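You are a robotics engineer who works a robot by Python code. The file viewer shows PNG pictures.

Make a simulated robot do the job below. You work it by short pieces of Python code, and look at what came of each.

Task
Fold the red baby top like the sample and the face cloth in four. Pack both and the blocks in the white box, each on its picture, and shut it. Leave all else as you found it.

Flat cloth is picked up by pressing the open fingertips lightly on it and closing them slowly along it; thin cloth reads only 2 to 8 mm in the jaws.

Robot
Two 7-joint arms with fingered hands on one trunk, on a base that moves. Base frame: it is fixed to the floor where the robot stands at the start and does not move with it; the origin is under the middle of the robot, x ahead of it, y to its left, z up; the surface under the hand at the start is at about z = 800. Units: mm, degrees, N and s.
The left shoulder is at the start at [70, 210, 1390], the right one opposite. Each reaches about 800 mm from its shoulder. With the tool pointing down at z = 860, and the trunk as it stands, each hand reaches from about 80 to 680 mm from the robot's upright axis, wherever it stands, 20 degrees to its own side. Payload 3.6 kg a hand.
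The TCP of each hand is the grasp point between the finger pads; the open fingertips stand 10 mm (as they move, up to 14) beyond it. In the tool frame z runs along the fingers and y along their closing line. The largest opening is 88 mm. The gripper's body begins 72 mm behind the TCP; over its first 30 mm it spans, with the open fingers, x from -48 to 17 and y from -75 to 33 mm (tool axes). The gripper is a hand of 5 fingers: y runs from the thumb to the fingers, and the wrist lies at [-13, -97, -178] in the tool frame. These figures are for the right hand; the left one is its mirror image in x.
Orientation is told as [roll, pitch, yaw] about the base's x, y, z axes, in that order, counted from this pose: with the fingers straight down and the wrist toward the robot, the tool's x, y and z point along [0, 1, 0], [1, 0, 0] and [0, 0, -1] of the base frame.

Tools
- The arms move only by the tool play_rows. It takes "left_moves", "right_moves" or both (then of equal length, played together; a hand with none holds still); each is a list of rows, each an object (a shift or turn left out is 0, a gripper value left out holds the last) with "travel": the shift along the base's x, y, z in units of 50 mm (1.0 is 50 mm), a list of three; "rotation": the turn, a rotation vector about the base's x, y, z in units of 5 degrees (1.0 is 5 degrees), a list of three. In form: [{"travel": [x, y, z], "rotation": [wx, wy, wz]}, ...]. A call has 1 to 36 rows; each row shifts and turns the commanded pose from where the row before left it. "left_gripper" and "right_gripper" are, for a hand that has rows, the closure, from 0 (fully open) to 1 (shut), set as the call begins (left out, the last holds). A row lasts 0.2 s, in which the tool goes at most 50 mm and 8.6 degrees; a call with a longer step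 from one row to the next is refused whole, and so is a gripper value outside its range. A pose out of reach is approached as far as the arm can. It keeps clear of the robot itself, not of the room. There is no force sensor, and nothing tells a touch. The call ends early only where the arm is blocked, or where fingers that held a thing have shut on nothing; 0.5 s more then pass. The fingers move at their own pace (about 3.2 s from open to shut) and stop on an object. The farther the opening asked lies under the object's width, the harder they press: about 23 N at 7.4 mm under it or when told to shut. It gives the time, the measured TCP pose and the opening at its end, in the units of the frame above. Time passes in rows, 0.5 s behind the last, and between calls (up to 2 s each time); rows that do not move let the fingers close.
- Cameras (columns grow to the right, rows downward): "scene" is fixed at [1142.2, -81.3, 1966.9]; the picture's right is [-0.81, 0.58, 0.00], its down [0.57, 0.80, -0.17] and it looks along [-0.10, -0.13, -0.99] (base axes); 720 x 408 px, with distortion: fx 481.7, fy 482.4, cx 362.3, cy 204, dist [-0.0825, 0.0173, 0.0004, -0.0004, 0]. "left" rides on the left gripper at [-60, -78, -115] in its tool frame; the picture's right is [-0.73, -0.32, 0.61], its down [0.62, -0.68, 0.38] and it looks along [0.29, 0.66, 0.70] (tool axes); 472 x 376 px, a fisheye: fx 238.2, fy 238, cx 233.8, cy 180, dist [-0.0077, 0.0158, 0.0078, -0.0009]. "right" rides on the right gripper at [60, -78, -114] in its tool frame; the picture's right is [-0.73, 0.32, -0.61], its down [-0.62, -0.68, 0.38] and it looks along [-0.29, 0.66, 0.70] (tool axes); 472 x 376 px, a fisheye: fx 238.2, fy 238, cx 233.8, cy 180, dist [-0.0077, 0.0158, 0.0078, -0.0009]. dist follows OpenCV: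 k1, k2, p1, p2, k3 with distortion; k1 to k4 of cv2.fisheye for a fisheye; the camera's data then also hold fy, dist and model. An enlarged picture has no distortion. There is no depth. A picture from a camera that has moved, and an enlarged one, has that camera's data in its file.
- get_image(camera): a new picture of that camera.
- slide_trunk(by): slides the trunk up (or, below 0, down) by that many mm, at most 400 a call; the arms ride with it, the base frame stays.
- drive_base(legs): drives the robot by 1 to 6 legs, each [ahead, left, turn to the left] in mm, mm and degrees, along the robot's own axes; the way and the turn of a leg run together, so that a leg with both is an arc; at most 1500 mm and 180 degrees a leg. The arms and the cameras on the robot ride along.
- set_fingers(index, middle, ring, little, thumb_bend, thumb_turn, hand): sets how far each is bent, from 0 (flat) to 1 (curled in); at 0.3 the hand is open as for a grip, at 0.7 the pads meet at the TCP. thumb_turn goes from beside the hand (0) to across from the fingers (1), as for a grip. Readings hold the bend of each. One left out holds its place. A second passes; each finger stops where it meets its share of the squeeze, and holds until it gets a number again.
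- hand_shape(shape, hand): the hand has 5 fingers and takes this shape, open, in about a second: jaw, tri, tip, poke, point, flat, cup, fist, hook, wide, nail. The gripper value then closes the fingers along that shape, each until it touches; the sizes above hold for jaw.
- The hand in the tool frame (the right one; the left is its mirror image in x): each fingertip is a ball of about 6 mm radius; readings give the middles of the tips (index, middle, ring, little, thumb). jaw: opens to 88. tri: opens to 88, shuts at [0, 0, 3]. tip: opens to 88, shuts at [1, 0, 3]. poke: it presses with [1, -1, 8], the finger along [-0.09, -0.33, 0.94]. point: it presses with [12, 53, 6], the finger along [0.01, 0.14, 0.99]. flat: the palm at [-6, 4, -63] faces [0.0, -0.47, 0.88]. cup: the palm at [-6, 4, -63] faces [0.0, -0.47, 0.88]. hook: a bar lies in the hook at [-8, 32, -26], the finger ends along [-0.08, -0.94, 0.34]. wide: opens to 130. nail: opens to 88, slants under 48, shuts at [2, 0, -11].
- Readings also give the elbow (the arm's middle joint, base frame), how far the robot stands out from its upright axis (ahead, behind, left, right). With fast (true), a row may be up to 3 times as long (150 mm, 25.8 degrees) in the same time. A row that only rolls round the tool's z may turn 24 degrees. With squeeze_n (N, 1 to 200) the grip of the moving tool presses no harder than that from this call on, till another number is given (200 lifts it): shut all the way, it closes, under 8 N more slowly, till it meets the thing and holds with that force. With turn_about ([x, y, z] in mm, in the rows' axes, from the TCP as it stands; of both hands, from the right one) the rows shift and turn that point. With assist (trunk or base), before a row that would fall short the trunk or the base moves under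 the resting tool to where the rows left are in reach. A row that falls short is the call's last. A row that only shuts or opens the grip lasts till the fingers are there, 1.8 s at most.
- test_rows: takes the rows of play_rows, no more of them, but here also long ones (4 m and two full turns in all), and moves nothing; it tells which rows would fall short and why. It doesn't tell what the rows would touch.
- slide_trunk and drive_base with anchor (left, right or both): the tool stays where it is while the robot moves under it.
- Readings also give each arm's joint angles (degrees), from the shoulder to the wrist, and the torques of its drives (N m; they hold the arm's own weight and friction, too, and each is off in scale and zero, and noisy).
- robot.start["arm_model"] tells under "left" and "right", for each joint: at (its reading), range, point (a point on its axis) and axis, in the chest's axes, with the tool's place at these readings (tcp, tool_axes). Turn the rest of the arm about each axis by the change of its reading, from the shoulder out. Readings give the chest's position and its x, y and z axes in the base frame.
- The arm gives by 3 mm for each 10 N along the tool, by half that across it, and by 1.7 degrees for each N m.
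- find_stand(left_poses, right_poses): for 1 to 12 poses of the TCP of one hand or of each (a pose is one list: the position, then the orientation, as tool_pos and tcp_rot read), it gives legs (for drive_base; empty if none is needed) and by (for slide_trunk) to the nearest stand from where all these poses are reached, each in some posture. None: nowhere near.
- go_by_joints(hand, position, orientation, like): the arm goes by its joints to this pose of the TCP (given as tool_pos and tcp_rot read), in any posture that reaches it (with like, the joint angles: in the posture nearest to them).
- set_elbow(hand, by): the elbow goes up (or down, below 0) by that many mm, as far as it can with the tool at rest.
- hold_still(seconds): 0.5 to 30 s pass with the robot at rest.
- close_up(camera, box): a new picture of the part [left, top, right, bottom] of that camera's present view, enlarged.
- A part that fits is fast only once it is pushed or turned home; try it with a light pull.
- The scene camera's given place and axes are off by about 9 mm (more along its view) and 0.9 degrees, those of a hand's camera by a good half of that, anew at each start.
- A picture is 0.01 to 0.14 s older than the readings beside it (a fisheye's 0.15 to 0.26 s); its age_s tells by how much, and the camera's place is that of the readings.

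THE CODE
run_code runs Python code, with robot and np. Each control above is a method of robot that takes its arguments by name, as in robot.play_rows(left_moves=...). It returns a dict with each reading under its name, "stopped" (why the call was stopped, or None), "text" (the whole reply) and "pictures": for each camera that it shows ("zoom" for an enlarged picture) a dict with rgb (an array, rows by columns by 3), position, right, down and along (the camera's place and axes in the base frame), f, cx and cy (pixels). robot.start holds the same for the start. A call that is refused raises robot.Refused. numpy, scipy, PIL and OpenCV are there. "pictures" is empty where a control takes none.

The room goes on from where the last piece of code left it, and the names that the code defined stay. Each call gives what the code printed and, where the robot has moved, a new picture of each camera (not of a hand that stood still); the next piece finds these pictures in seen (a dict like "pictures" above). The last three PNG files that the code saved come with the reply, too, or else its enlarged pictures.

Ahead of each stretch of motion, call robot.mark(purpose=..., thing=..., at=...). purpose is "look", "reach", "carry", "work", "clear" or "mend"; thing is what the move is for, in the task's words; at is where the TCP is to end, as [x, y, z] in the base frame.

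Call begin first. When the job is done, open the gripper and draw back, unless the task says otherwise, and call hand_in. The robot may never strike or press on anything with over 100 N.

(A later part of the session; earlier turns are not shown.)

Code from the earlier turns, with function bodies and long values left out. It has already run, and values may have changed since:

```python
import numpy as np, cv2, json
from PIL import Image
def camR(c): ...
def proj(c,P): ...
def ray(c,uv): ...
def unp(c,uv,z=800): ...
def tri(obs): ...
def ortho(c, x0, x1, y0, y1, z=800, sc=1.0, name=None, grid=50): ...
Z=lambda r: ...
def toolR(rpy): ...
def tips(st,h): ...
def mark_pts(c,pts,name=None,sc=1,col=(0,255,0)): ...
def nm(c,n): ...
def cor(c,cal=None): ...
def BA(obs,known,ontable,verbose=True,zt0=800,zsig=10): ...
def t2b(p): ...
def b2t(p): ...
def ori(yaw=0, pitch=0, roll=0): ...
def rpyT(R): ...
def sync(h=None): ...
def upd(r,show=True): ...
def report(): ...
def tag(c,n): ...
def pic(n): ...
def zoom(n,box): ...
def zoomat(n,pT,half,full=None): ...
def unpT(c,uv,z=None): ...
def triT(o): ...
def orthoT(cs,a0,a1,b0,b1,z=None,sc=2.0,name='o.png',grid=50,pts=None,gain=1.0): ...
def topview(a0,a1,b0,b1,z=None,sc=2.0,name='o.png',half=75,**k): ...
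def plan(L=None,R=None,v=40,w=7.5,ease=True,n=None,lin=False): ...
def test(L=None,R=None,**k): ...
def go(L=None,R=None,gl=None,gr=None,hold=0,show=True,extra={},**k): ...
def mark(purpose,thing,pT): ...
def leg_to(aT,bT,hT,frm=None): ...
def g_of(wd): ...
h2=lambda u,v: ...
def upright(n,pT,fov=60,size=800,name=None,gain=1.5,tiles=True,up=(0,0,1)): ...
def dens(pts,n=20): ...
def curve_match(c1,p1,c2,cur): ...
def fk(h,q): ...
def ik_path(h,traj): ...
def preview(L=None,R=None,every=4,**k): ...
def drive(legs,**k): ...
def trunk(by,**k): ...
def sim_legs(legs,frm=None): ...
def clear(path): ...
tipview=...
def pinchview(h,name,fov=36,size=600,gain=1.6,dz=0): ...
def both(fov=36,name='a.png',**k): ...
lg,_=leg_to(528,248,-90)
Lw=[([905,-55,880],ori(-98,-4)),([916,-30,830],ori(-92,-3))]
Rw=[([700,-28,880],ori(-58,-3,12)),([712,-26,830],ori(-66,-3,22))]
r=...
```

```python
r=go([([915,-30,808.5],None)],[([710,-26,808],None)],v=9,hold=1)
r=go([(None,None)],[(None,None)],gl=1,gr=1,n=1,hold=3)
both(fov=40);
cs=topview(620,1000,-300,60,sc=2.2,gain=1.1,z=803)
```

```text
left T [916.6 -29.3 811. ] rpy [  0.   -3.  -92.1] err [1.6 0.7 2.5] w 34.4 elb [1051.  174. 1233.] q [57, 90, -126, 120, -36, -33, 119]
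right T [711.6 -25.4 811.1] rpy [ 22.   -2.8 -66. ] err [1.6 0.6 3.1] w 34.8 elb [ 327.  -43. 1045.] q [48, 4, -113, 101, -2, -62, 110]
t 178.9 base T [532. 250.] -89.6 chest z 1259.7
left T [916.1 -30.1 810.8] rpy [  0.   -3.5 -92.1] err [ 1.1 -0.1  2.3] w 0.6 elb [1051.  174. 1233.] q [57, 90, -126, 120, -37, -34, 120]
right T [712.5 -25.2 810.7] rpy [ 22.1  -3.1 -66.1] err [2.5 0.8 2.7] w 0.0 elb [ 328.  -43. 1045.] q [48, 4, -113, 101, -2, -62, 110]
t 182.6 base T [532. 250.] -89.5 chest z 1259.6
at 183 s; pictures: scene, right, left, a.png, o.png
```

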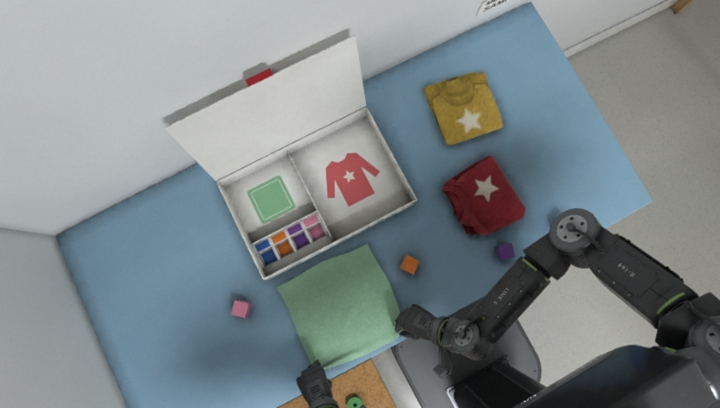

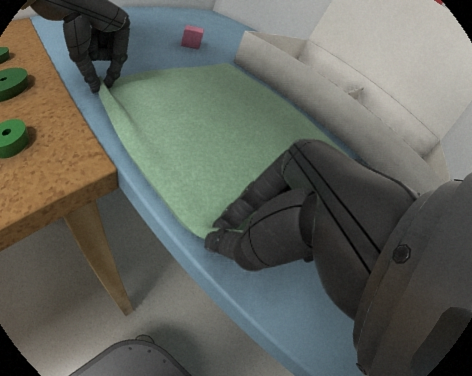

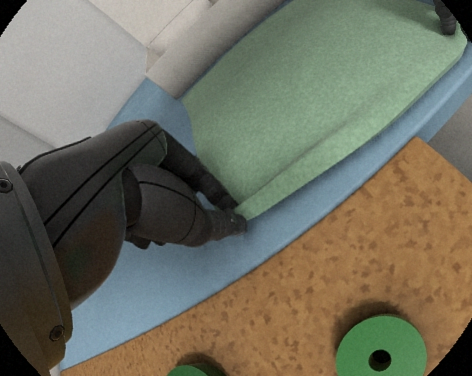

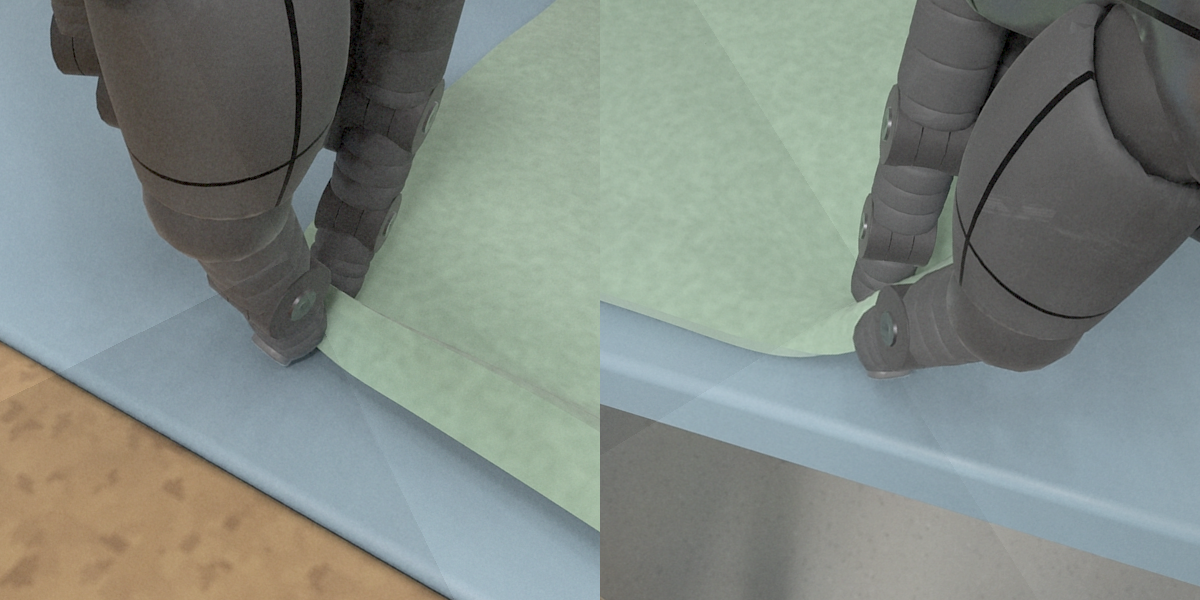

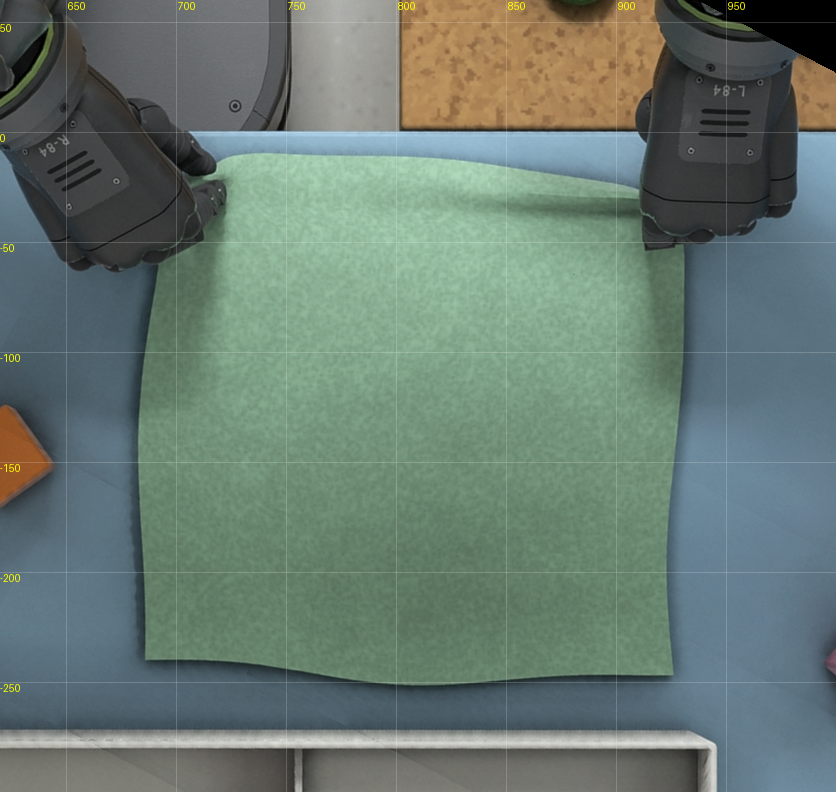

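```python
Lw=[([915,-30,876],ori(-92,-8)),([913,-66,906],ori(-92,-8)),([911,-112,912],ori(-92,-3)),([909,-165,880],ori(-92,8))]
Rw=[([710,-26,876],ori(-68,-8,22)),([708,-62,906],ori(-72,-8,22)),([706,-106,912],ori(-78,-3,22)),([704,-159,880],ori(-84,8,22))]
r=preview(Lw,Rw,v=16)
if 'every row' in r['text']:
    mark('work','face cloth',[909,-165,880])
    r=go(Lw,Rw,v=16,hold=1)
    cs=topview(620,1000,-300,20,sc=2.4,gain=1.1,z=803)
```

```text
left 4 q [  60.  101. -123.  129.  -34.  -31.  112.] elb [1049.  222. 1262.] wr [ 932.   88. 1031.] 0.0
left 8 q [  62.  103. -113.  132.   -9.  -28.   91.] elb [1048.  228. 1269.] wr [ 930.   49. 1071.] 0.0
left 12 q [  66.   92. -104.  123.   31.  -34.   62.] elb [1051.  173. 1246.] wr [ 926.  -38. 1087.] 0.0
left 15 q [  67.   82. -103.  112.   46.  -37.   51.] elb [1044.  122. 1226.] wr [ 924.  -94. 1070.] 0.0
right 4 q [  51.    5. -110.  111.   -3.  -71.  109.] elb [ 323.  -52. 1057.] wr [ 594.   51. 1013.] 0.0
right 8 q [  55.    6. -105.  113.    3.  -75.  108.] elb [ 321.  -69. 1078.] wr [ 598.   22. 1053.] 0.0
right 12 q [ 59.   6. -98. 104.  18. -72. 107.] elb [ 323.  -82. 1098.] wr [ 612.  -46. 1069.] 0.0
right 15 q [ 59.   4. -97.  93.  27. -65. 105.] elb [ 330.  -83. 1101.] wr [ 618.  -94. 1052.] 0.0
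15 rows: every row is in reach
left fingertips at the last pose, as now bent (base frame): [[1302.0, -101.0, 875.0], [1310.0, -98.0, 928.0], [1325.0, -98.0, 933.0], [1334.0, -99.0, 938.0], [1305.0, -88.0, 876.0]]
right fingertips at the last pose, as now bent (base frame): [[1106.0, -59.0, 876.0], [1078.0, -57.0, 923.0], [1063.0, -55.0, 923.0], [1053.0, -53.0, 923.0], [1106.0, -47.0, 879.0]]
left T [ 910.4 -165.   879.8] rpy [  0.    7.7 -91.9] err [ 1.4  0.  -0.2] w 0.4 elb [1044.  130. 1218.] q [49, 83, -83, 113, 45, -39, 50]
right T [ 706.3 -158.6  879.7] rpy [ 22.    8.  -83.9] err [ 2.3  0.4 -0.3] w 0.0 elb [ 329.  -80. 1092.] q [57, 5, -95, 94, 26, -67, 103]
t 186.3 base T [532. 250.] -89.5 chest z 1259.8
at 186 s; pictures: scene, right, left, o.png
```

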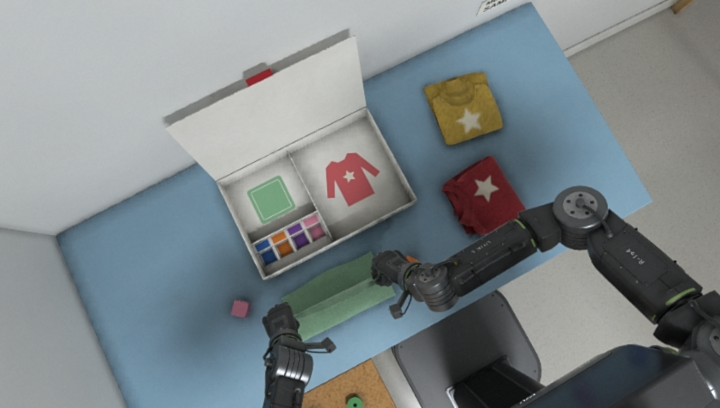

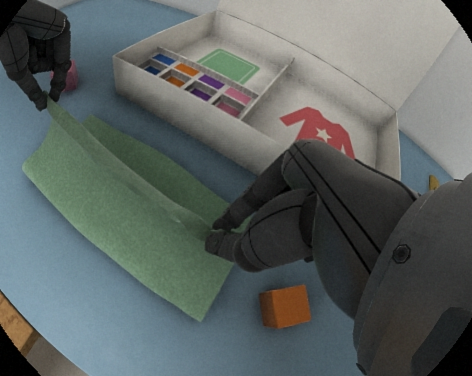

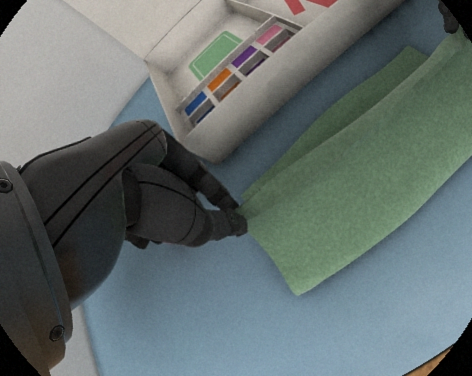

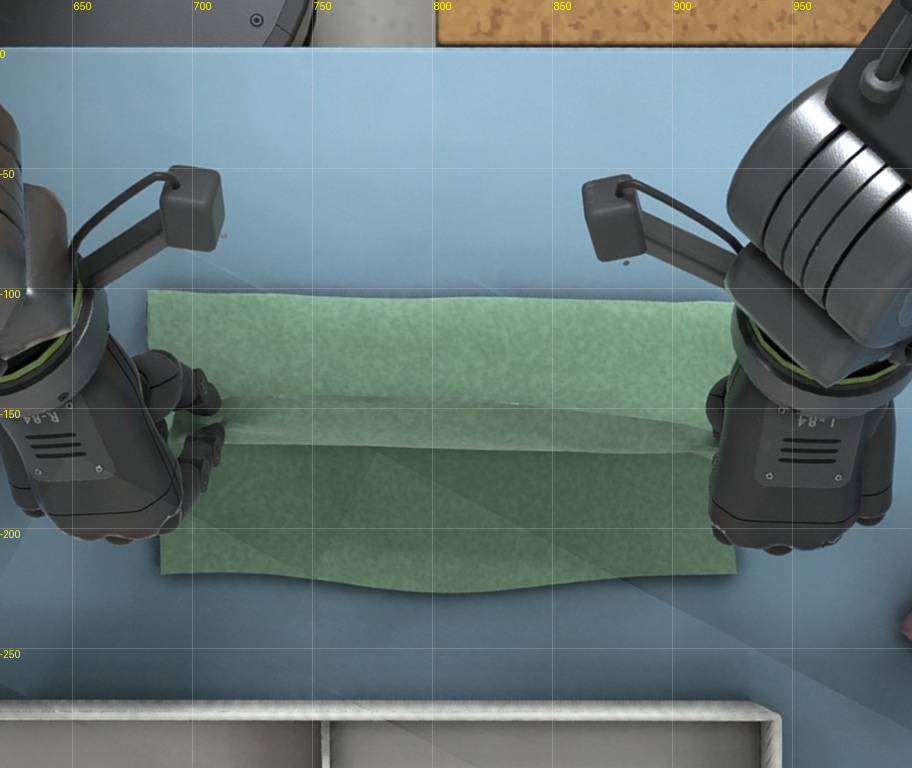

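```python
vl=upright('left',[820,-160,850],70,900,'b.png',gain=1.3)
vr=upright('right',[790,-160,850],70,900,'c.png',gain=1.3)
PK={}
PK['r1']=zoom('right',[105,15,270,135]);PK['l1']=zoom('left',[165,10,305,140])
```

```text
at 186 s; pictures: b.png, c.png
```

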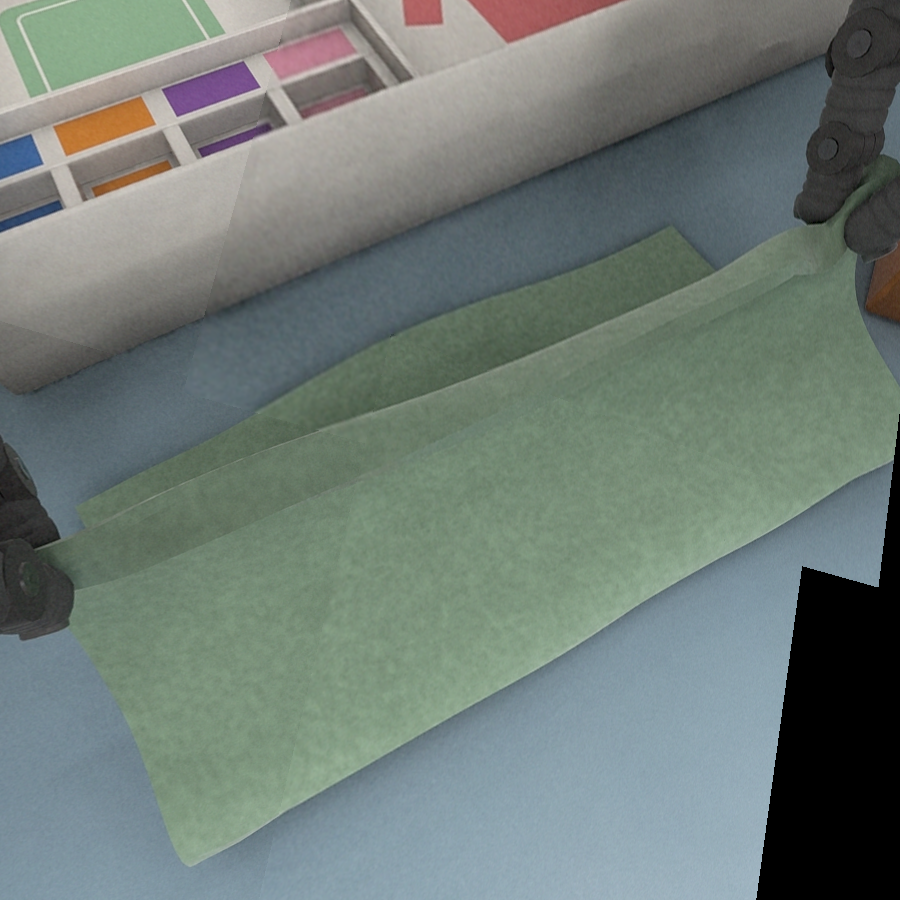

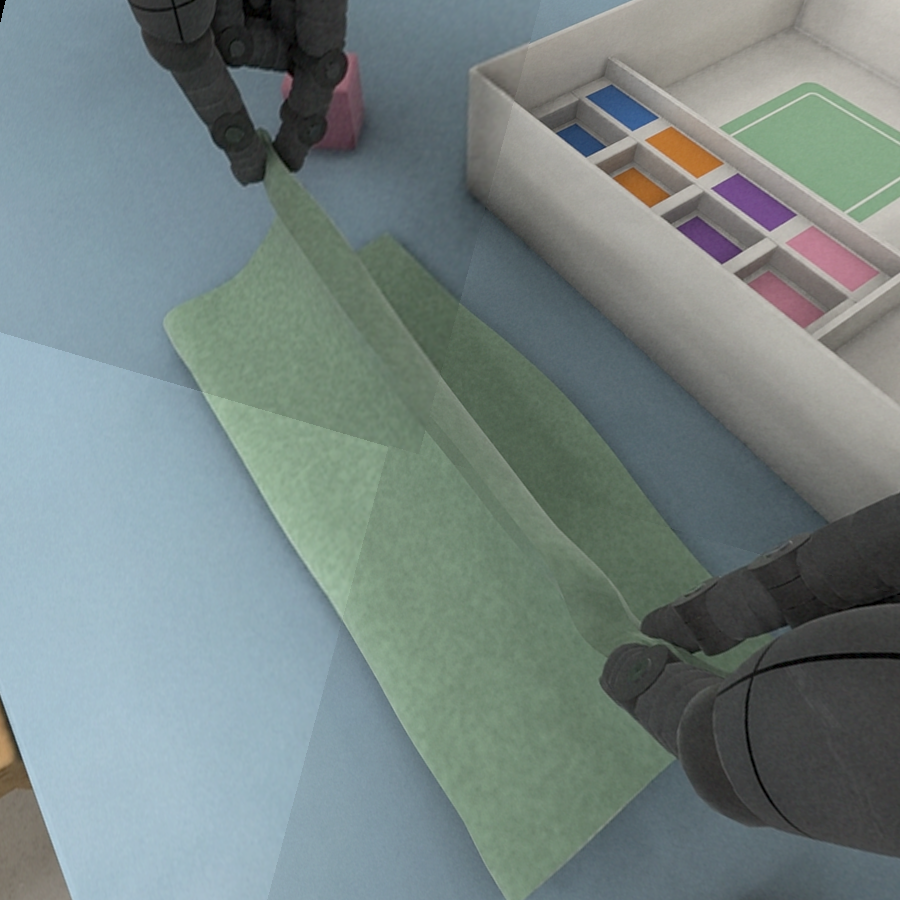

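```python
Lw=[([908,-192,848],ori(-92,13)),([907,-204,819],ori(-92,16))]
Rw=[([703,-192,848],ori(-86,13,22)),([703,-204,819],ori(-88,16,22))]
r=preview(Lw,Rw,v=14)
if 'every row' in r['text']:
    mark('work','face cloth',[907,-204,819])
    r=go(Lw,Rw,v=14,show=False)
    mark('clear','face cloth',[930,-195,880])
    r=go([(None,None)],[(None,None)],gl=g_of(24),gr=g_of(24),n=1,show=False)
    r=go([([908,-208,840],None),([955,-190,885],ori(-120,5,-12))],[([703,-208,840],None),([740,-120,895],ori(-65,3,15))],v=20)
    cs=topview(620,1000,-300,-40,sc=2.4,gain=1.1,z=803)
    vl=upright('left',[850,-170,805],60,900,'b.png',gain=1.3)
```

```text
left 4 q [ 50.  73. -83. 101.  54. -42.  40.] elb [1031.   93. 1188.] wr [ 922. -137. 1044.] 0.0
left 7 q [ 50.  67. -84.  93.  58. -42.  36.] elb [1018.   71. 1168.] wr [ 921. -160. 1017.] 0.0
right 4 q [ 57.   3. -94.  81.  34. -59.  97.] elb [ 342.  -79. 1092.] wr [ 621. -139. 1026.] 0.0
right 7 q [ 56.  -0. -95.  71.  37. -54.  95.] elb [ 356.  -74. 1086.] wr [ 623. -158. 1000.] 0.0
7 rows: every row is in reach
left fingertips at the last pose, as now bent (base frame): [[1294.0, -139.0, 812.0], [1301.0, -143.0, 866.0], [1315.0, -145.0, 872.0], [1325.0, -147.0, 876.0], [1298.0, -125.0, 816.0]]
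right fingertips at the last pose, as now bent (base frame): [[1097.0, -103.0, 814.0], [1069.0, -107.0, 861.0], [1055.0, -102.0, 861.0], [1044.0, -100.0, 862.0], [1099.0, -91.0, 819.0]]
left T [ 957.3 -190.4  883.7] rpy [ -12.     4.9 -119.8] err [ 2.3 -0.4 -1.3] w 25.8 elb [1040.  115. 1206.] q [47, 79, -76, 86, 118, -40, -41]
right T [ 742.6 -119.4  894.2] rpy [ 15.    3.2 -65. ] err [ 2.6  0.6 -0.8] w 25.0 elb [ 361.  -85. 1106.] q [60, -1, -98, 94, 28, -66, 88]
t 191.7 base T [532. 250.] -89.5 chest z 1259.9
at 192 s; pictures: scene, right, left, o.png, b.png
```

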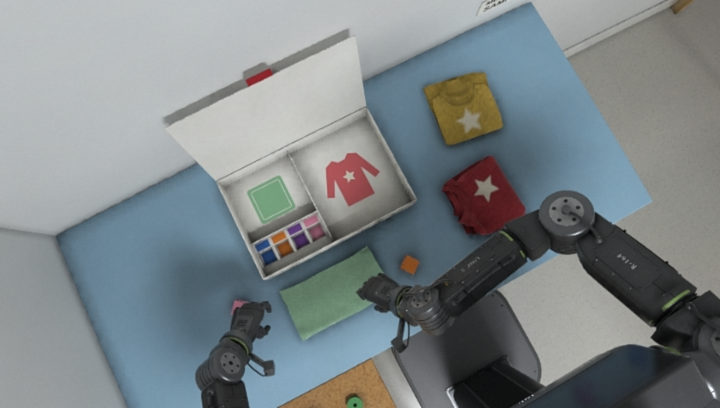

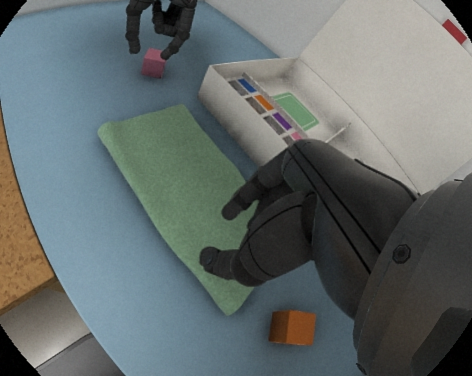

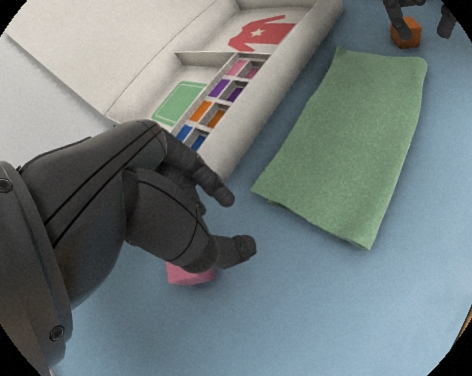

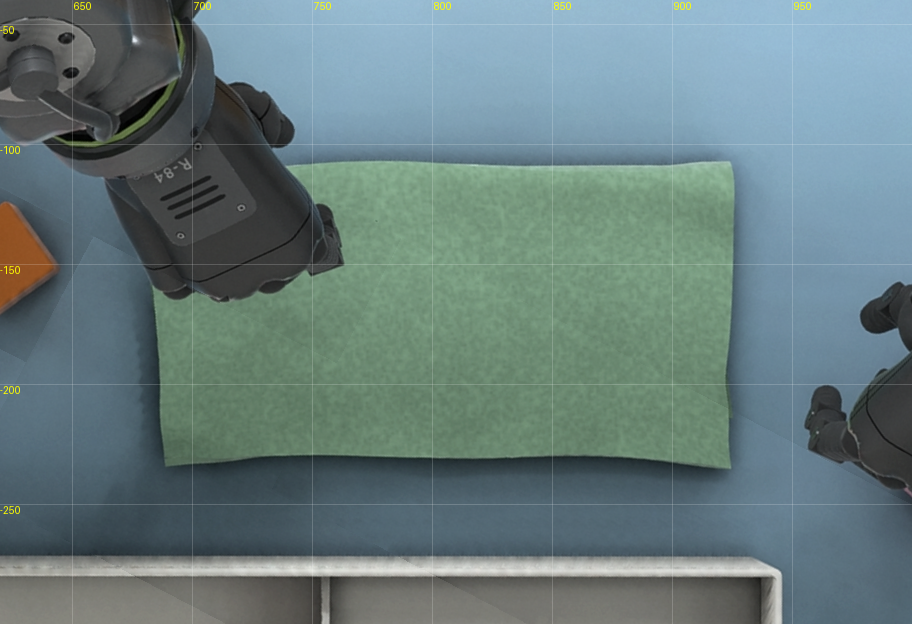

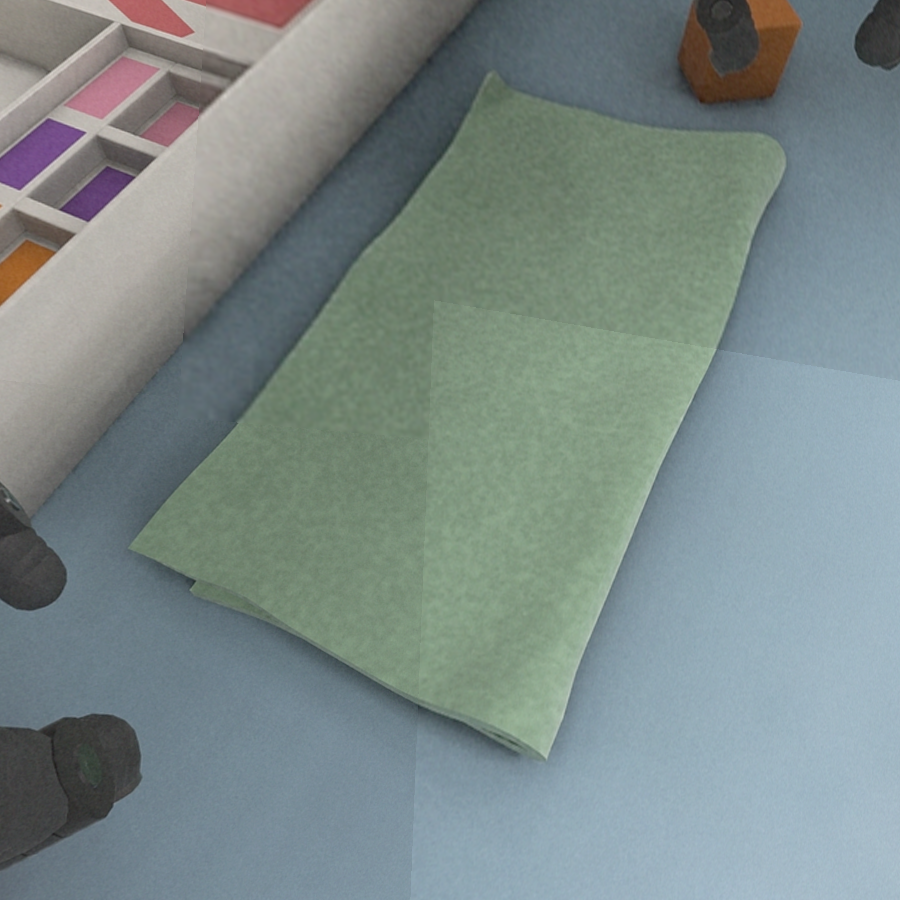

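```python
print('bot FL',unpT(vl,(192,590),801).round(1),'top FL',unpT(vl,(128,547),805).round(1))
vs=upright('scene',[915,-220,803],5,700,None,gain=1.0,up=(0,1,0))
vl2=upright('left',[920,-222,803],25,700,None,gain=1.3)
Image.fromarray(np.hstack([vs['rgb'],vl2['rgb']])).save('a.png')
vs2=upright('scene',[700,-220,803],5,700,None,gain=1.0,up=(0,1,0))
vl3=upright('left',[700,-215,803],20,700,None,gain=1.3)
Image.fromarray(np.hstack([vs2['rgb'],vl3['rgb']])).save('b.png')
vr=upright('right',[880,-190,803],35,800,'c.png',gain=1.3)
```

```text
bot FL [ 922.2 -216.   801. ] top FL [ 920.5 -238.4  805. ]
at 192 s; pictures: a.png, b.png, c.png
```

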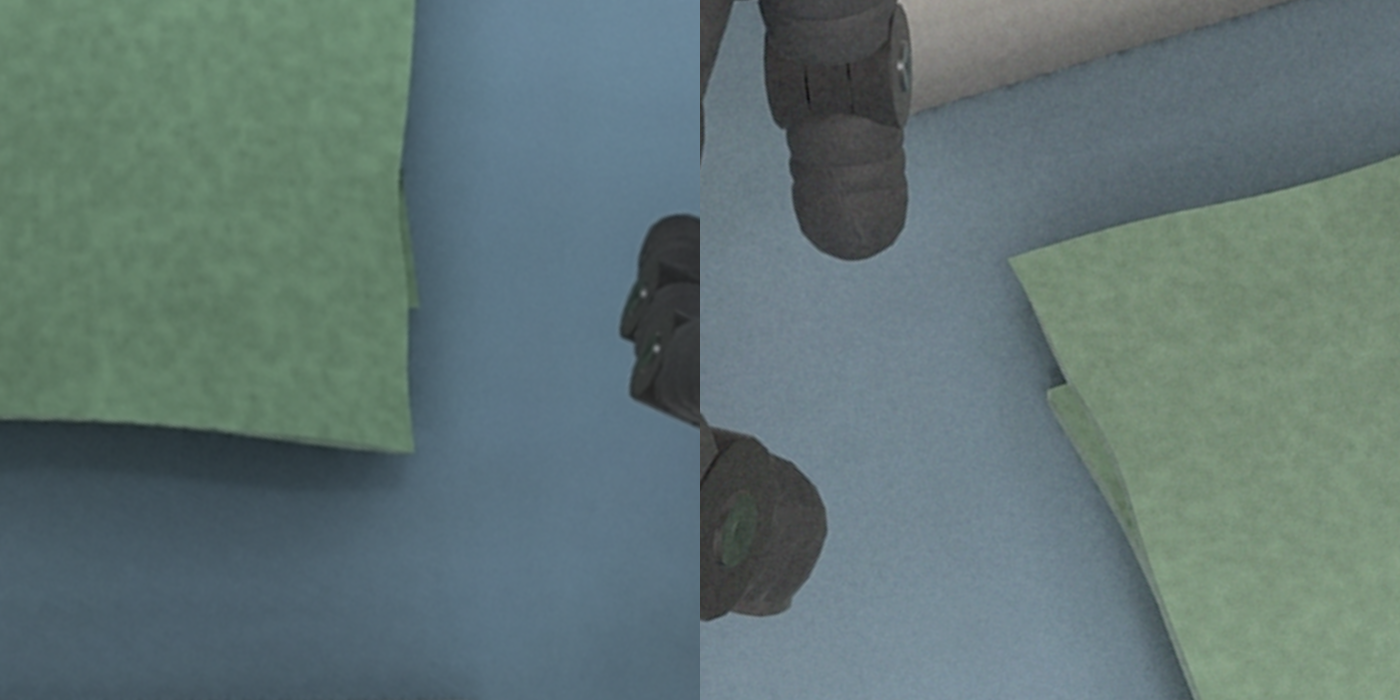

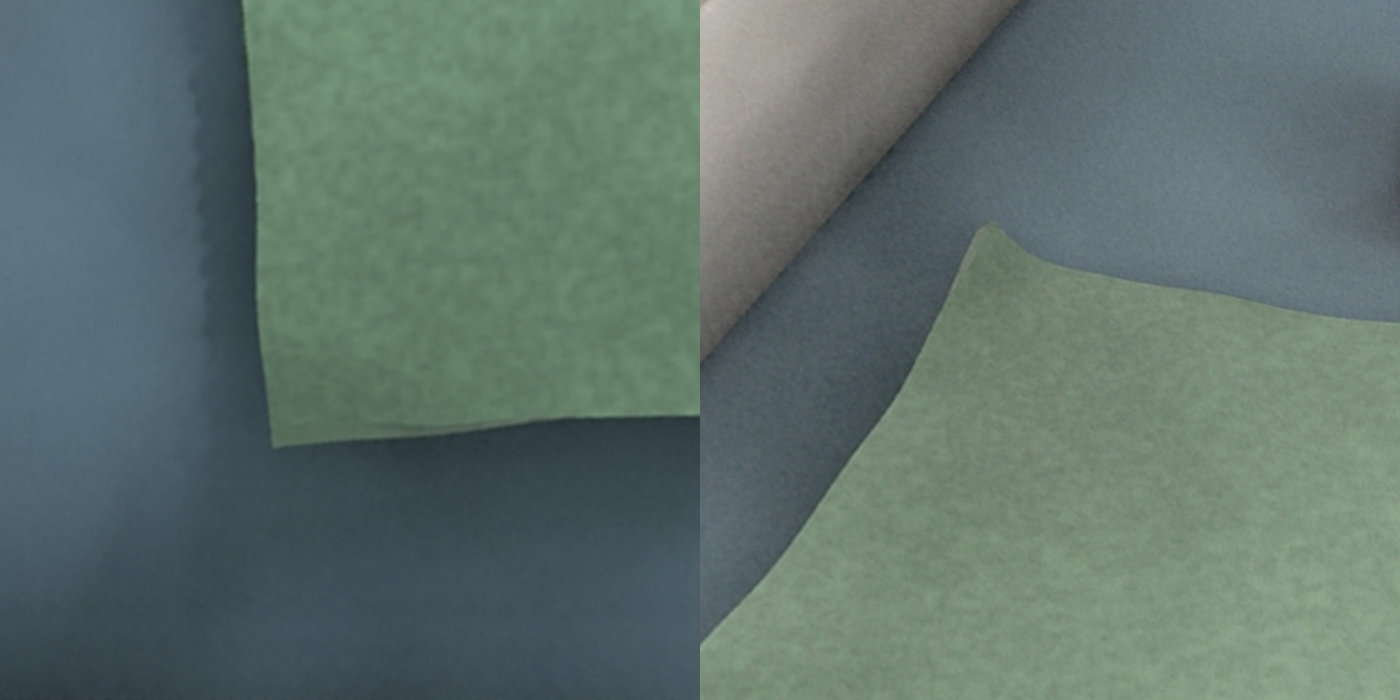

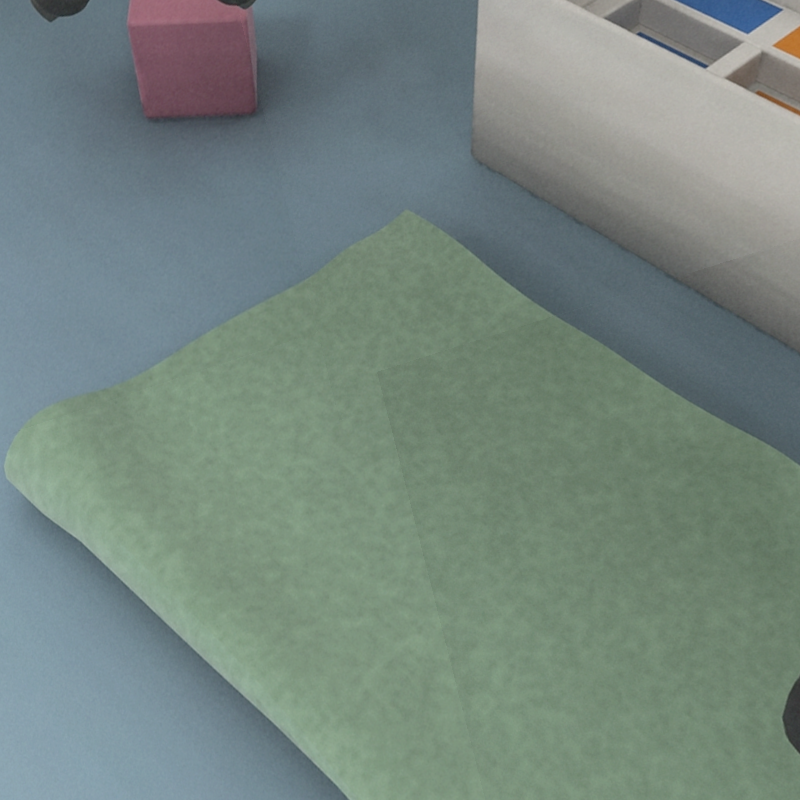

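```python
oL=ori(-172,-2,22);oR=ori(-8,-2,-22)
Lw=[([935,-215,860],ori(-155,0,10)),([914,-227,830],oL)]
Rw=[([705,-195,865],ori(-28,0,-10)),([697,-227,830],oR)]
r=preview(Lw,Rw,v=30,w=8)
if 'every row' in r['text']:
    mark('mend','face cloth',[914,-227,809])
    r=go(Lw,Rw,v=30,w=8,gl=g_of(30),gr=g_of(30),hold=1)
    vl=tipview('left','a.png',zt=804);vr=tipview('right','b.png',zt=804)
```

```text
left 4 q [ 47.  76. -75.  84. 120. -39. -67.] elb [1037.  104. 1194.] wr [1026. -152. 1053.] 0.0
left 8 q [  44.   71.  -75.   81.  128.  -38. -103.] elb [1027.   91. 1173.] wr [1012. -157. 1019.] 0.0
left 10 q [  42.   68.  -75.   77.  134.  -38. -119.] elb [1020.   84. 1159.] wr [1008. -158.  996.] 0.0
right 4 q [  64.    1. -100.   89.   32.  -56.   59.] elb [ 349.  -97. 1123.] wr [ 634. -108. 1058.] 0.0
right 8 q [  65.    2. -105.   80.   33.  -40.   28.] elb [ 345.  -98. 1125.] wr [ 615. -146. 1021.] 0.0
right 10 q [  64.    2. -108.   75.   32.  -31.   18.] elb [ 345.  -95. 1120.] wr [ 603. -158.  996.] 0.0
10 rows: every row is in reach
left fingertips at the last pose, as now bent (base frame): [[1282.0, -155.0, 827.0], [1305.0, -146.0, 868.0], [1308.0, -156.0, 880.0], [1309.0, -163.0, 888.0], [1319.0, -155.0, 826.0]]
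right fingertips at the last pose, as now bent (base frame): [[1103.0, -127.0, 827.0], [1083.0, -111.0, 869.0], [1078.0, -120.0, 881.0], [1075.0, -127.0, 889.0], [1068.0, -116.0, 827.0]]
left T [ 915.6 -226.8  828.6] rpy [  22.    -2.4 -171.9] err [ 1.6  0.2 -1.4] w 30.0 elb [1018.   92. 1153.] q [36, 68, -67, 77, 131, -39, -118]
right T [ 699.  -226.4  829.4] rpy [-21.9  -2.1  -8. ] err [ 2.   0.6 -0.6] w 30.0 elb [ 355. -106. 1144.] q [70, -1, -116, 75, 30, -28, 30]
t 194.3 base T [532. 250.] -89.5 chest z 1260.4
left tips T [[894.4, -230.9, 826.1], [937.9, -225.1, 825.3]]
right tips T [[719.7, -229.9, 827.7], [677.5, -223.8, 826.9]]
at 194 s; pictures: scene, right, left, a.png, b.png
```

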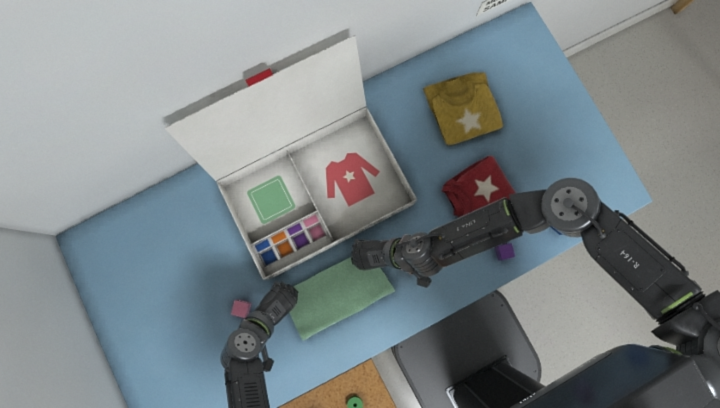

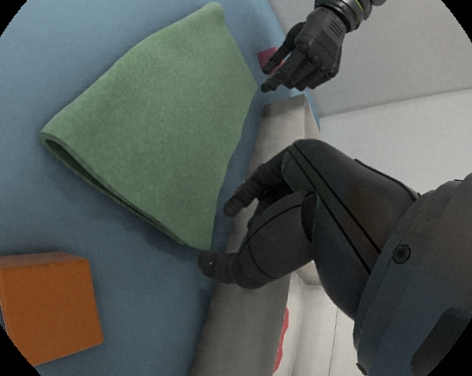

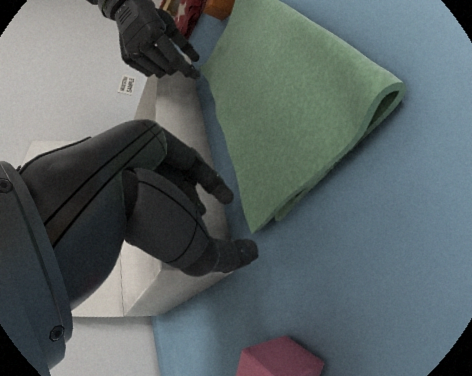

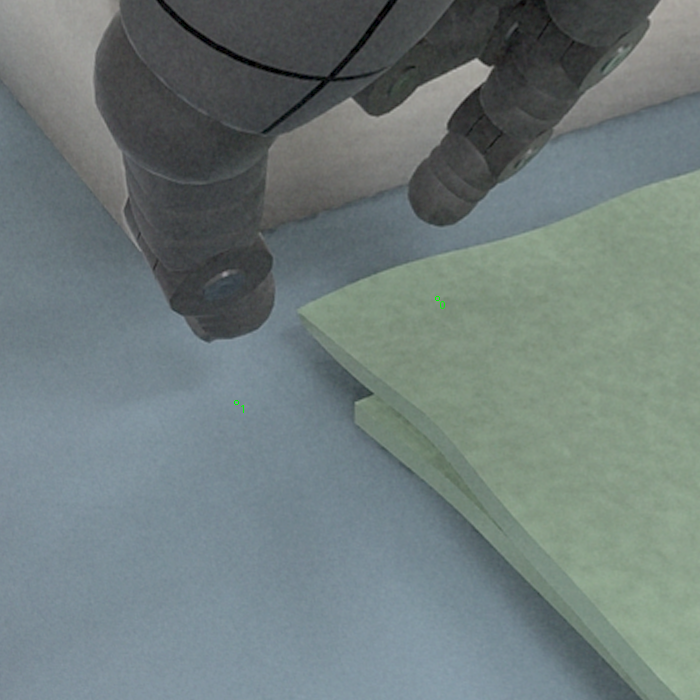

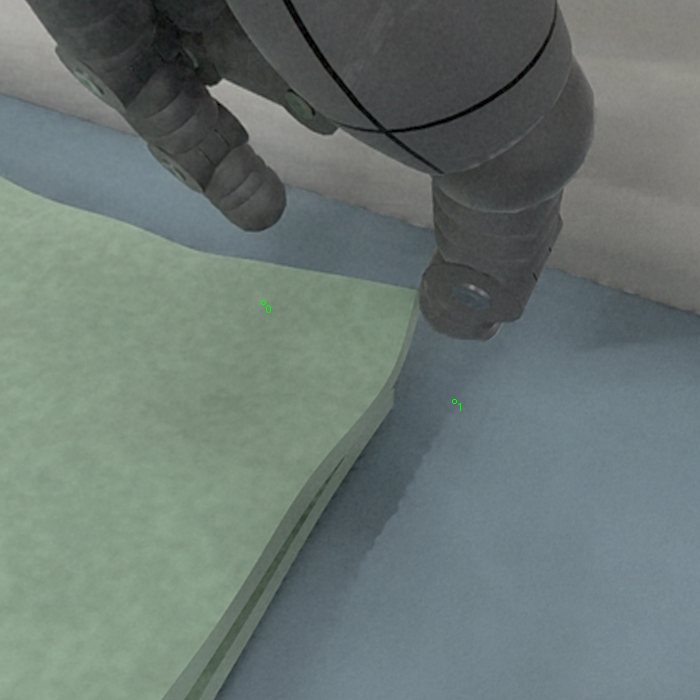

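```python
r=go([([913,-224.5,809.5],ori(-180,-2,22))],[([696,-225,809],ori(0,-2,-22))],v=9,w=3,hold=1)
r=go([(None,None)],[(None,None)],gl=1,gr=1,n=1,hold=3)
both(fov=45);
```

```text
left T [ 915.3 -224.3  810.7] rpy [  22.1   -2.  -179.9] err [2.3 0.2 1.2] w 31.2 elb [1006.   78. 1136.] q [36, 63, -66, 69, 131, -48, -128]
right T [ 698.7 -224.2  811.1] rpy [-22.   -2.1   0. ] err [2.7 0.8 2.1] w 30.8 elb [ 360. -103. 1140.] q [69, -2, -119, 70, 38, -18, 18]
t 195.8 base T [532. 250.] -89.5 chest z 1261.0
left T [ 914.1 -224.5  810.8] rpy [ 22.   -2.3 180. ] err [ 1.1 -0.   1.3] w 3.6 elb [1006.   78. 1136.] q [36, 63, -66, 69, 132, -48, -128]
right T [ 698.8 -224.8  809.9] rpy [-22.   -2.2   0. ] err [2.8 0.2 0.9] w 7.2 elb [ 360. -103. 1139.] q [69, -2, -119, 70, 38, -18, 18]
t 199.1 base T [532. 250.] -89.5 chest z 1260.9
at 199 s; pictures: scene, right, left, a.png
```

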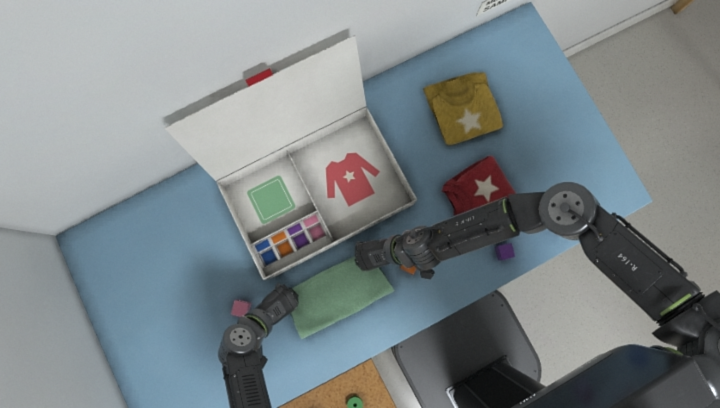

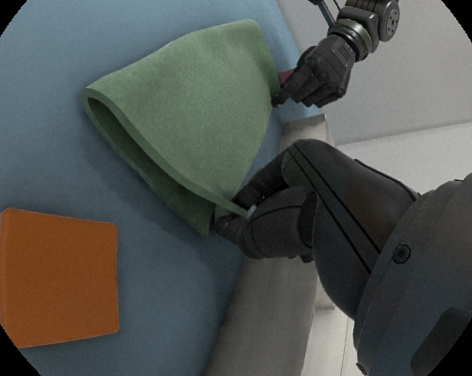

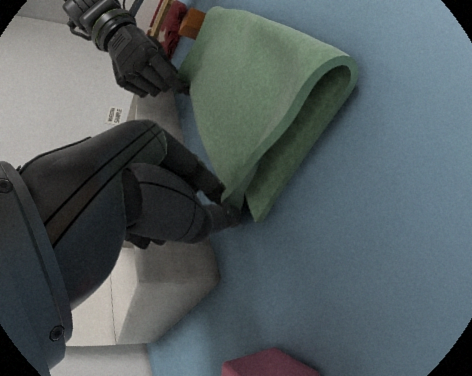

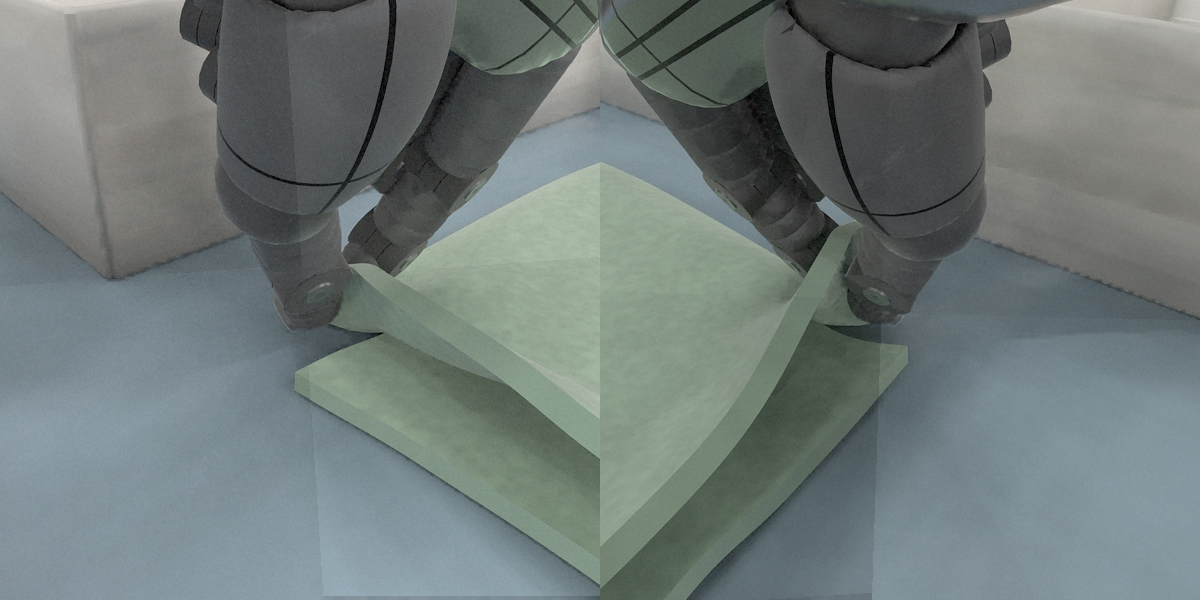

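```python
a_,b_=both(fov=45,name='z.png');import os;os.remove('z.png')
print('bottom corners',unpT(a_,(296,374),804).round(1),unpT(b_,(308,347),804).round(1))
pb=[(-195,858),(-140,902),(-92,916),(-112,900),(-155,872),(-190,840)]
Lw=[([912,b,z],ori(-176,-2,r_)) for (b,z),r_ in zip(pb,(15,5,0,5,14,22))]
Rw=[([697,b,z],ori(-4,-2,-r_)) for (b,z),r_ in zip(pb,(15,5,0,5,14,22))]
r=preview(Lw,Rw,v=17,every=6)
if 'every row' in r['text']:
    mark('mend','face cloth',[912,-190,840])
    r=go(Lw,Rw,v=17,hold=1)
    a_,b_=both(fov=60,dz=-20)
    cs=topview(620,1000,-300,-40,sc=2.4,gain=1.1,z=803)
```

```text
bottom corners [ 925.  -212.8  804. ] [ 692.2 -219.   804. ]
left 6 q [  38.   76.  -65.   88.  125.  -52. -103.] elb [1037.  115. 1191.] wr [1014. -144. 1057.] 0.0
left 12 q [ 36.  87. -67. 100. 128. -53. -99.] elb [1050.  151. 1233.] wr [1015.  -98. 1083.] 0.0
left 18 q [  34.   75.  -68.   86.  132.  -40. -119.] elb [1033.  115. 1177.] wr [1011. -126. 1014.] 0.0
left 19 q [  34.   73.  -68.   85.  133.  -39. -122.] elb [1031.  112. 1172.] wr [1011. -128. 1006.] 0.0
right 6 q [  79.    3. -116.   89.   53.  -27.   21.] elb [ 336. -121. 1190.] wr [ 596. -144. 1057.] 0.0
right 12 q [  81.    5. -114.  101.   52.  -32.   30.] elb [ 327. -123. 1199.] wr [ 594.  -98. 1083.] 0.0
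right 18 q [  73.    2. -117.   85.   29.  -31.   32.] elb [ 343. -110. 1156.] wr [ 598. -126. 1013.] 0.0
right 19 q [  72.    1. -117.   84.   27.  -30.   32.] elb [ 345. -108. 1151.] wr [ 598. -128. 1006.] 0.0
19 rows: every row is in reach
left fingertips at the last pose, as now bent (base frame): [[1290.0, -117.0, 836.0], [1308.0, -106.0, 887.0], [1311.0, -117.0, 896.0], [1311.0, -124.0, 905.0], [1301.0, -117.0, 838.0]]
right fingertips at the last pose, as now bent (base frame): [[1103.0, -87.0, 838.0], [1091.0, -71.0, 887.0], [1085.0, -82.0, 897.0], [1083.0, -89.0, 906.0], [1097.0, -84.0, 840.0]]
left T [ 914.4 -189.5  838.6] rpy [  22.    -2.  -175.8] err [ 2.4  0.5 -1.4] w 2.8 elb [1032.  113. 1176.] q [35, 74, -70, 85, 135, -38, -122]
right T [ 699.1 -189.8  839.6] rpy [-22.1  -1.9  -4.2] err [ 2.1  0.2 -0.4] w 6.8 elb [ 339. -105. 1139.] q [69, 2, -114, 84, 27, -33, 28]
t 203.7 base T [532. 250.] -89.5 chest z 1260.4
at 204 s; pictures: scene, right, left, a.png, o.png
```

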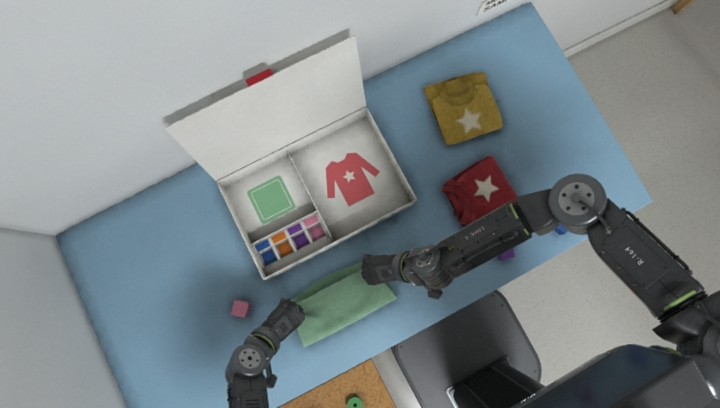

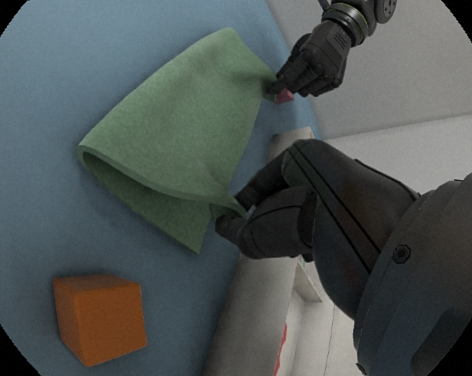

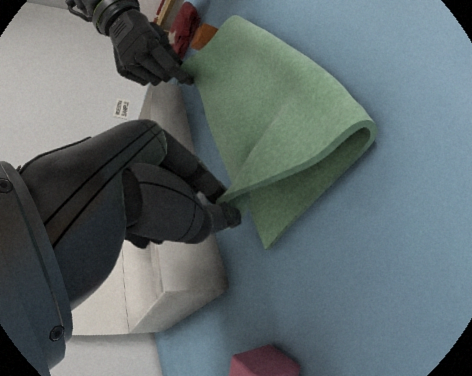

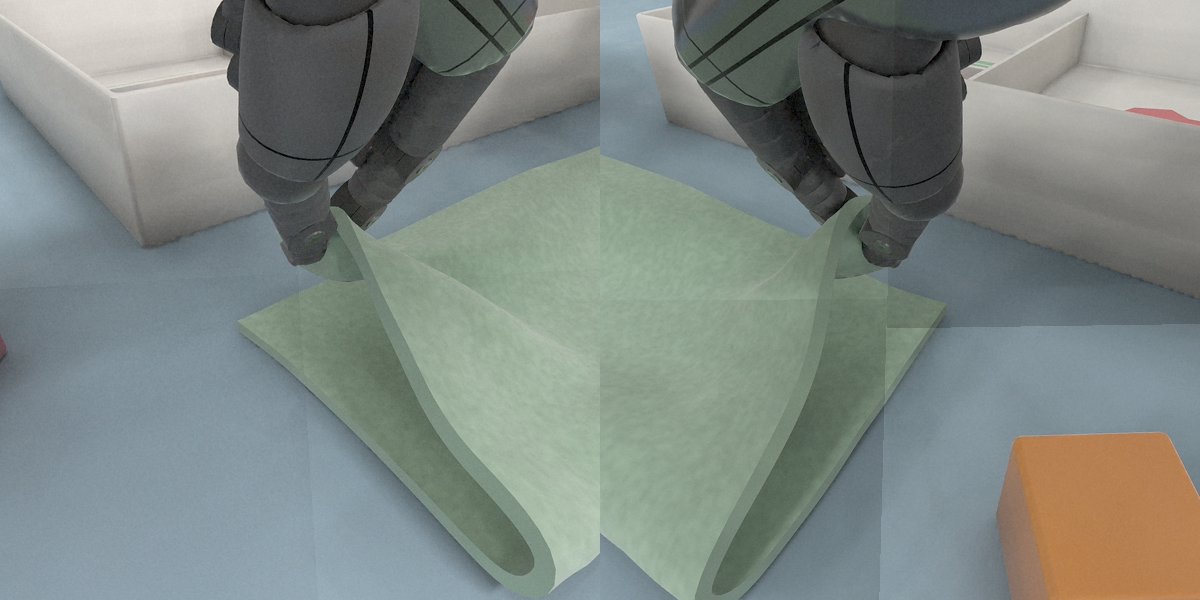

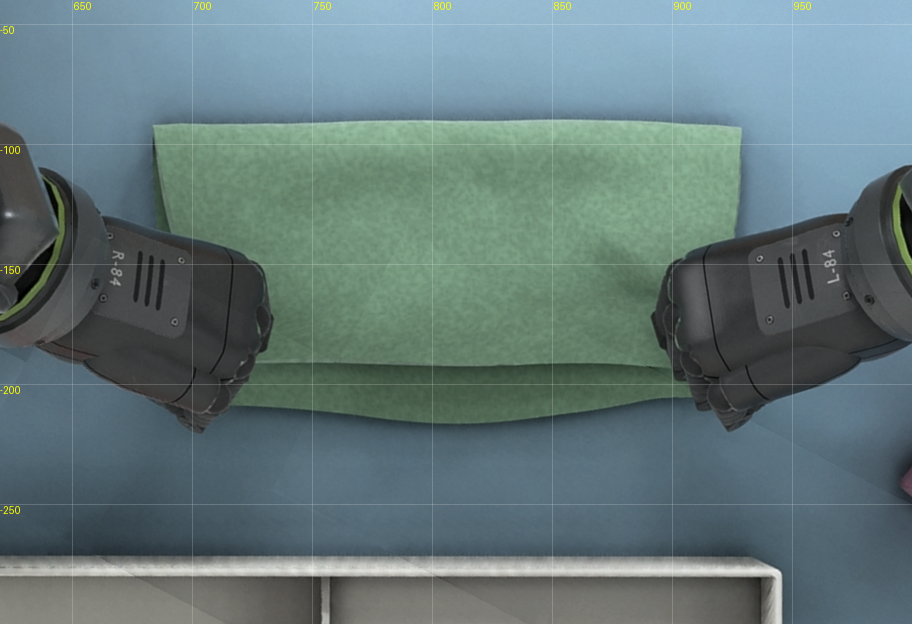

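```python
bl,br=unpT(a_,(239,322),804),unpT(b_,(346,304),804);print(bl.round(1),br.round(1))
Lw=[([912,bl[1]+7,817],ori(-180,-2,22))];Rw=[([697,br[1]+5,817],ori(0,-2,-22))]
mark('mend','face cloth',Lw[0][0])
r=go(Lw,Rw,v=9,w=3,show=False)
mark('clear','face cloth',[950,-190,875])
r=go([(None,None)],[(None,None)],gl=g_of(26),gr=g_of(26),n=1,show=False)
r=go([([918,-198,840],None),([945,-185,872],None)],[([692,-203,840],None),([760,-110,900],ori(0,-2,-5))],v=20)
cs=topview(620,1000,-300,-40,sc=2.4,gain=1.1,z=805)
vl=upright('left',[900,-160,805],50,900,'b.png',gain=1.3)
```

```text
[ 927.  -206.9  804. ] [ 694.1 -212.6  804. ]
left T [ 947.  -184.9  870.5] rpy [  22.    -1.9 -179.8] err [ 2.   0.1 -1.5] w 27.6 elb [1039.  121. 1193.] q [36, 78, -67, 83, 136, -48, -126]
right T [ 762.6 -109.7  899. ] rpy [-5.1 -2.  -0.1] err [ 2.6  0.3 -1. ] w 24.8 elb [ 376. -107. 1156.] q [72, -4, -106, 87, 58, -38, 13]
t 209.0 base T [532. 250.] -89.5 chest z 1259.8
at 209 s; pictures: scene, right, left, o.png, b.png
```

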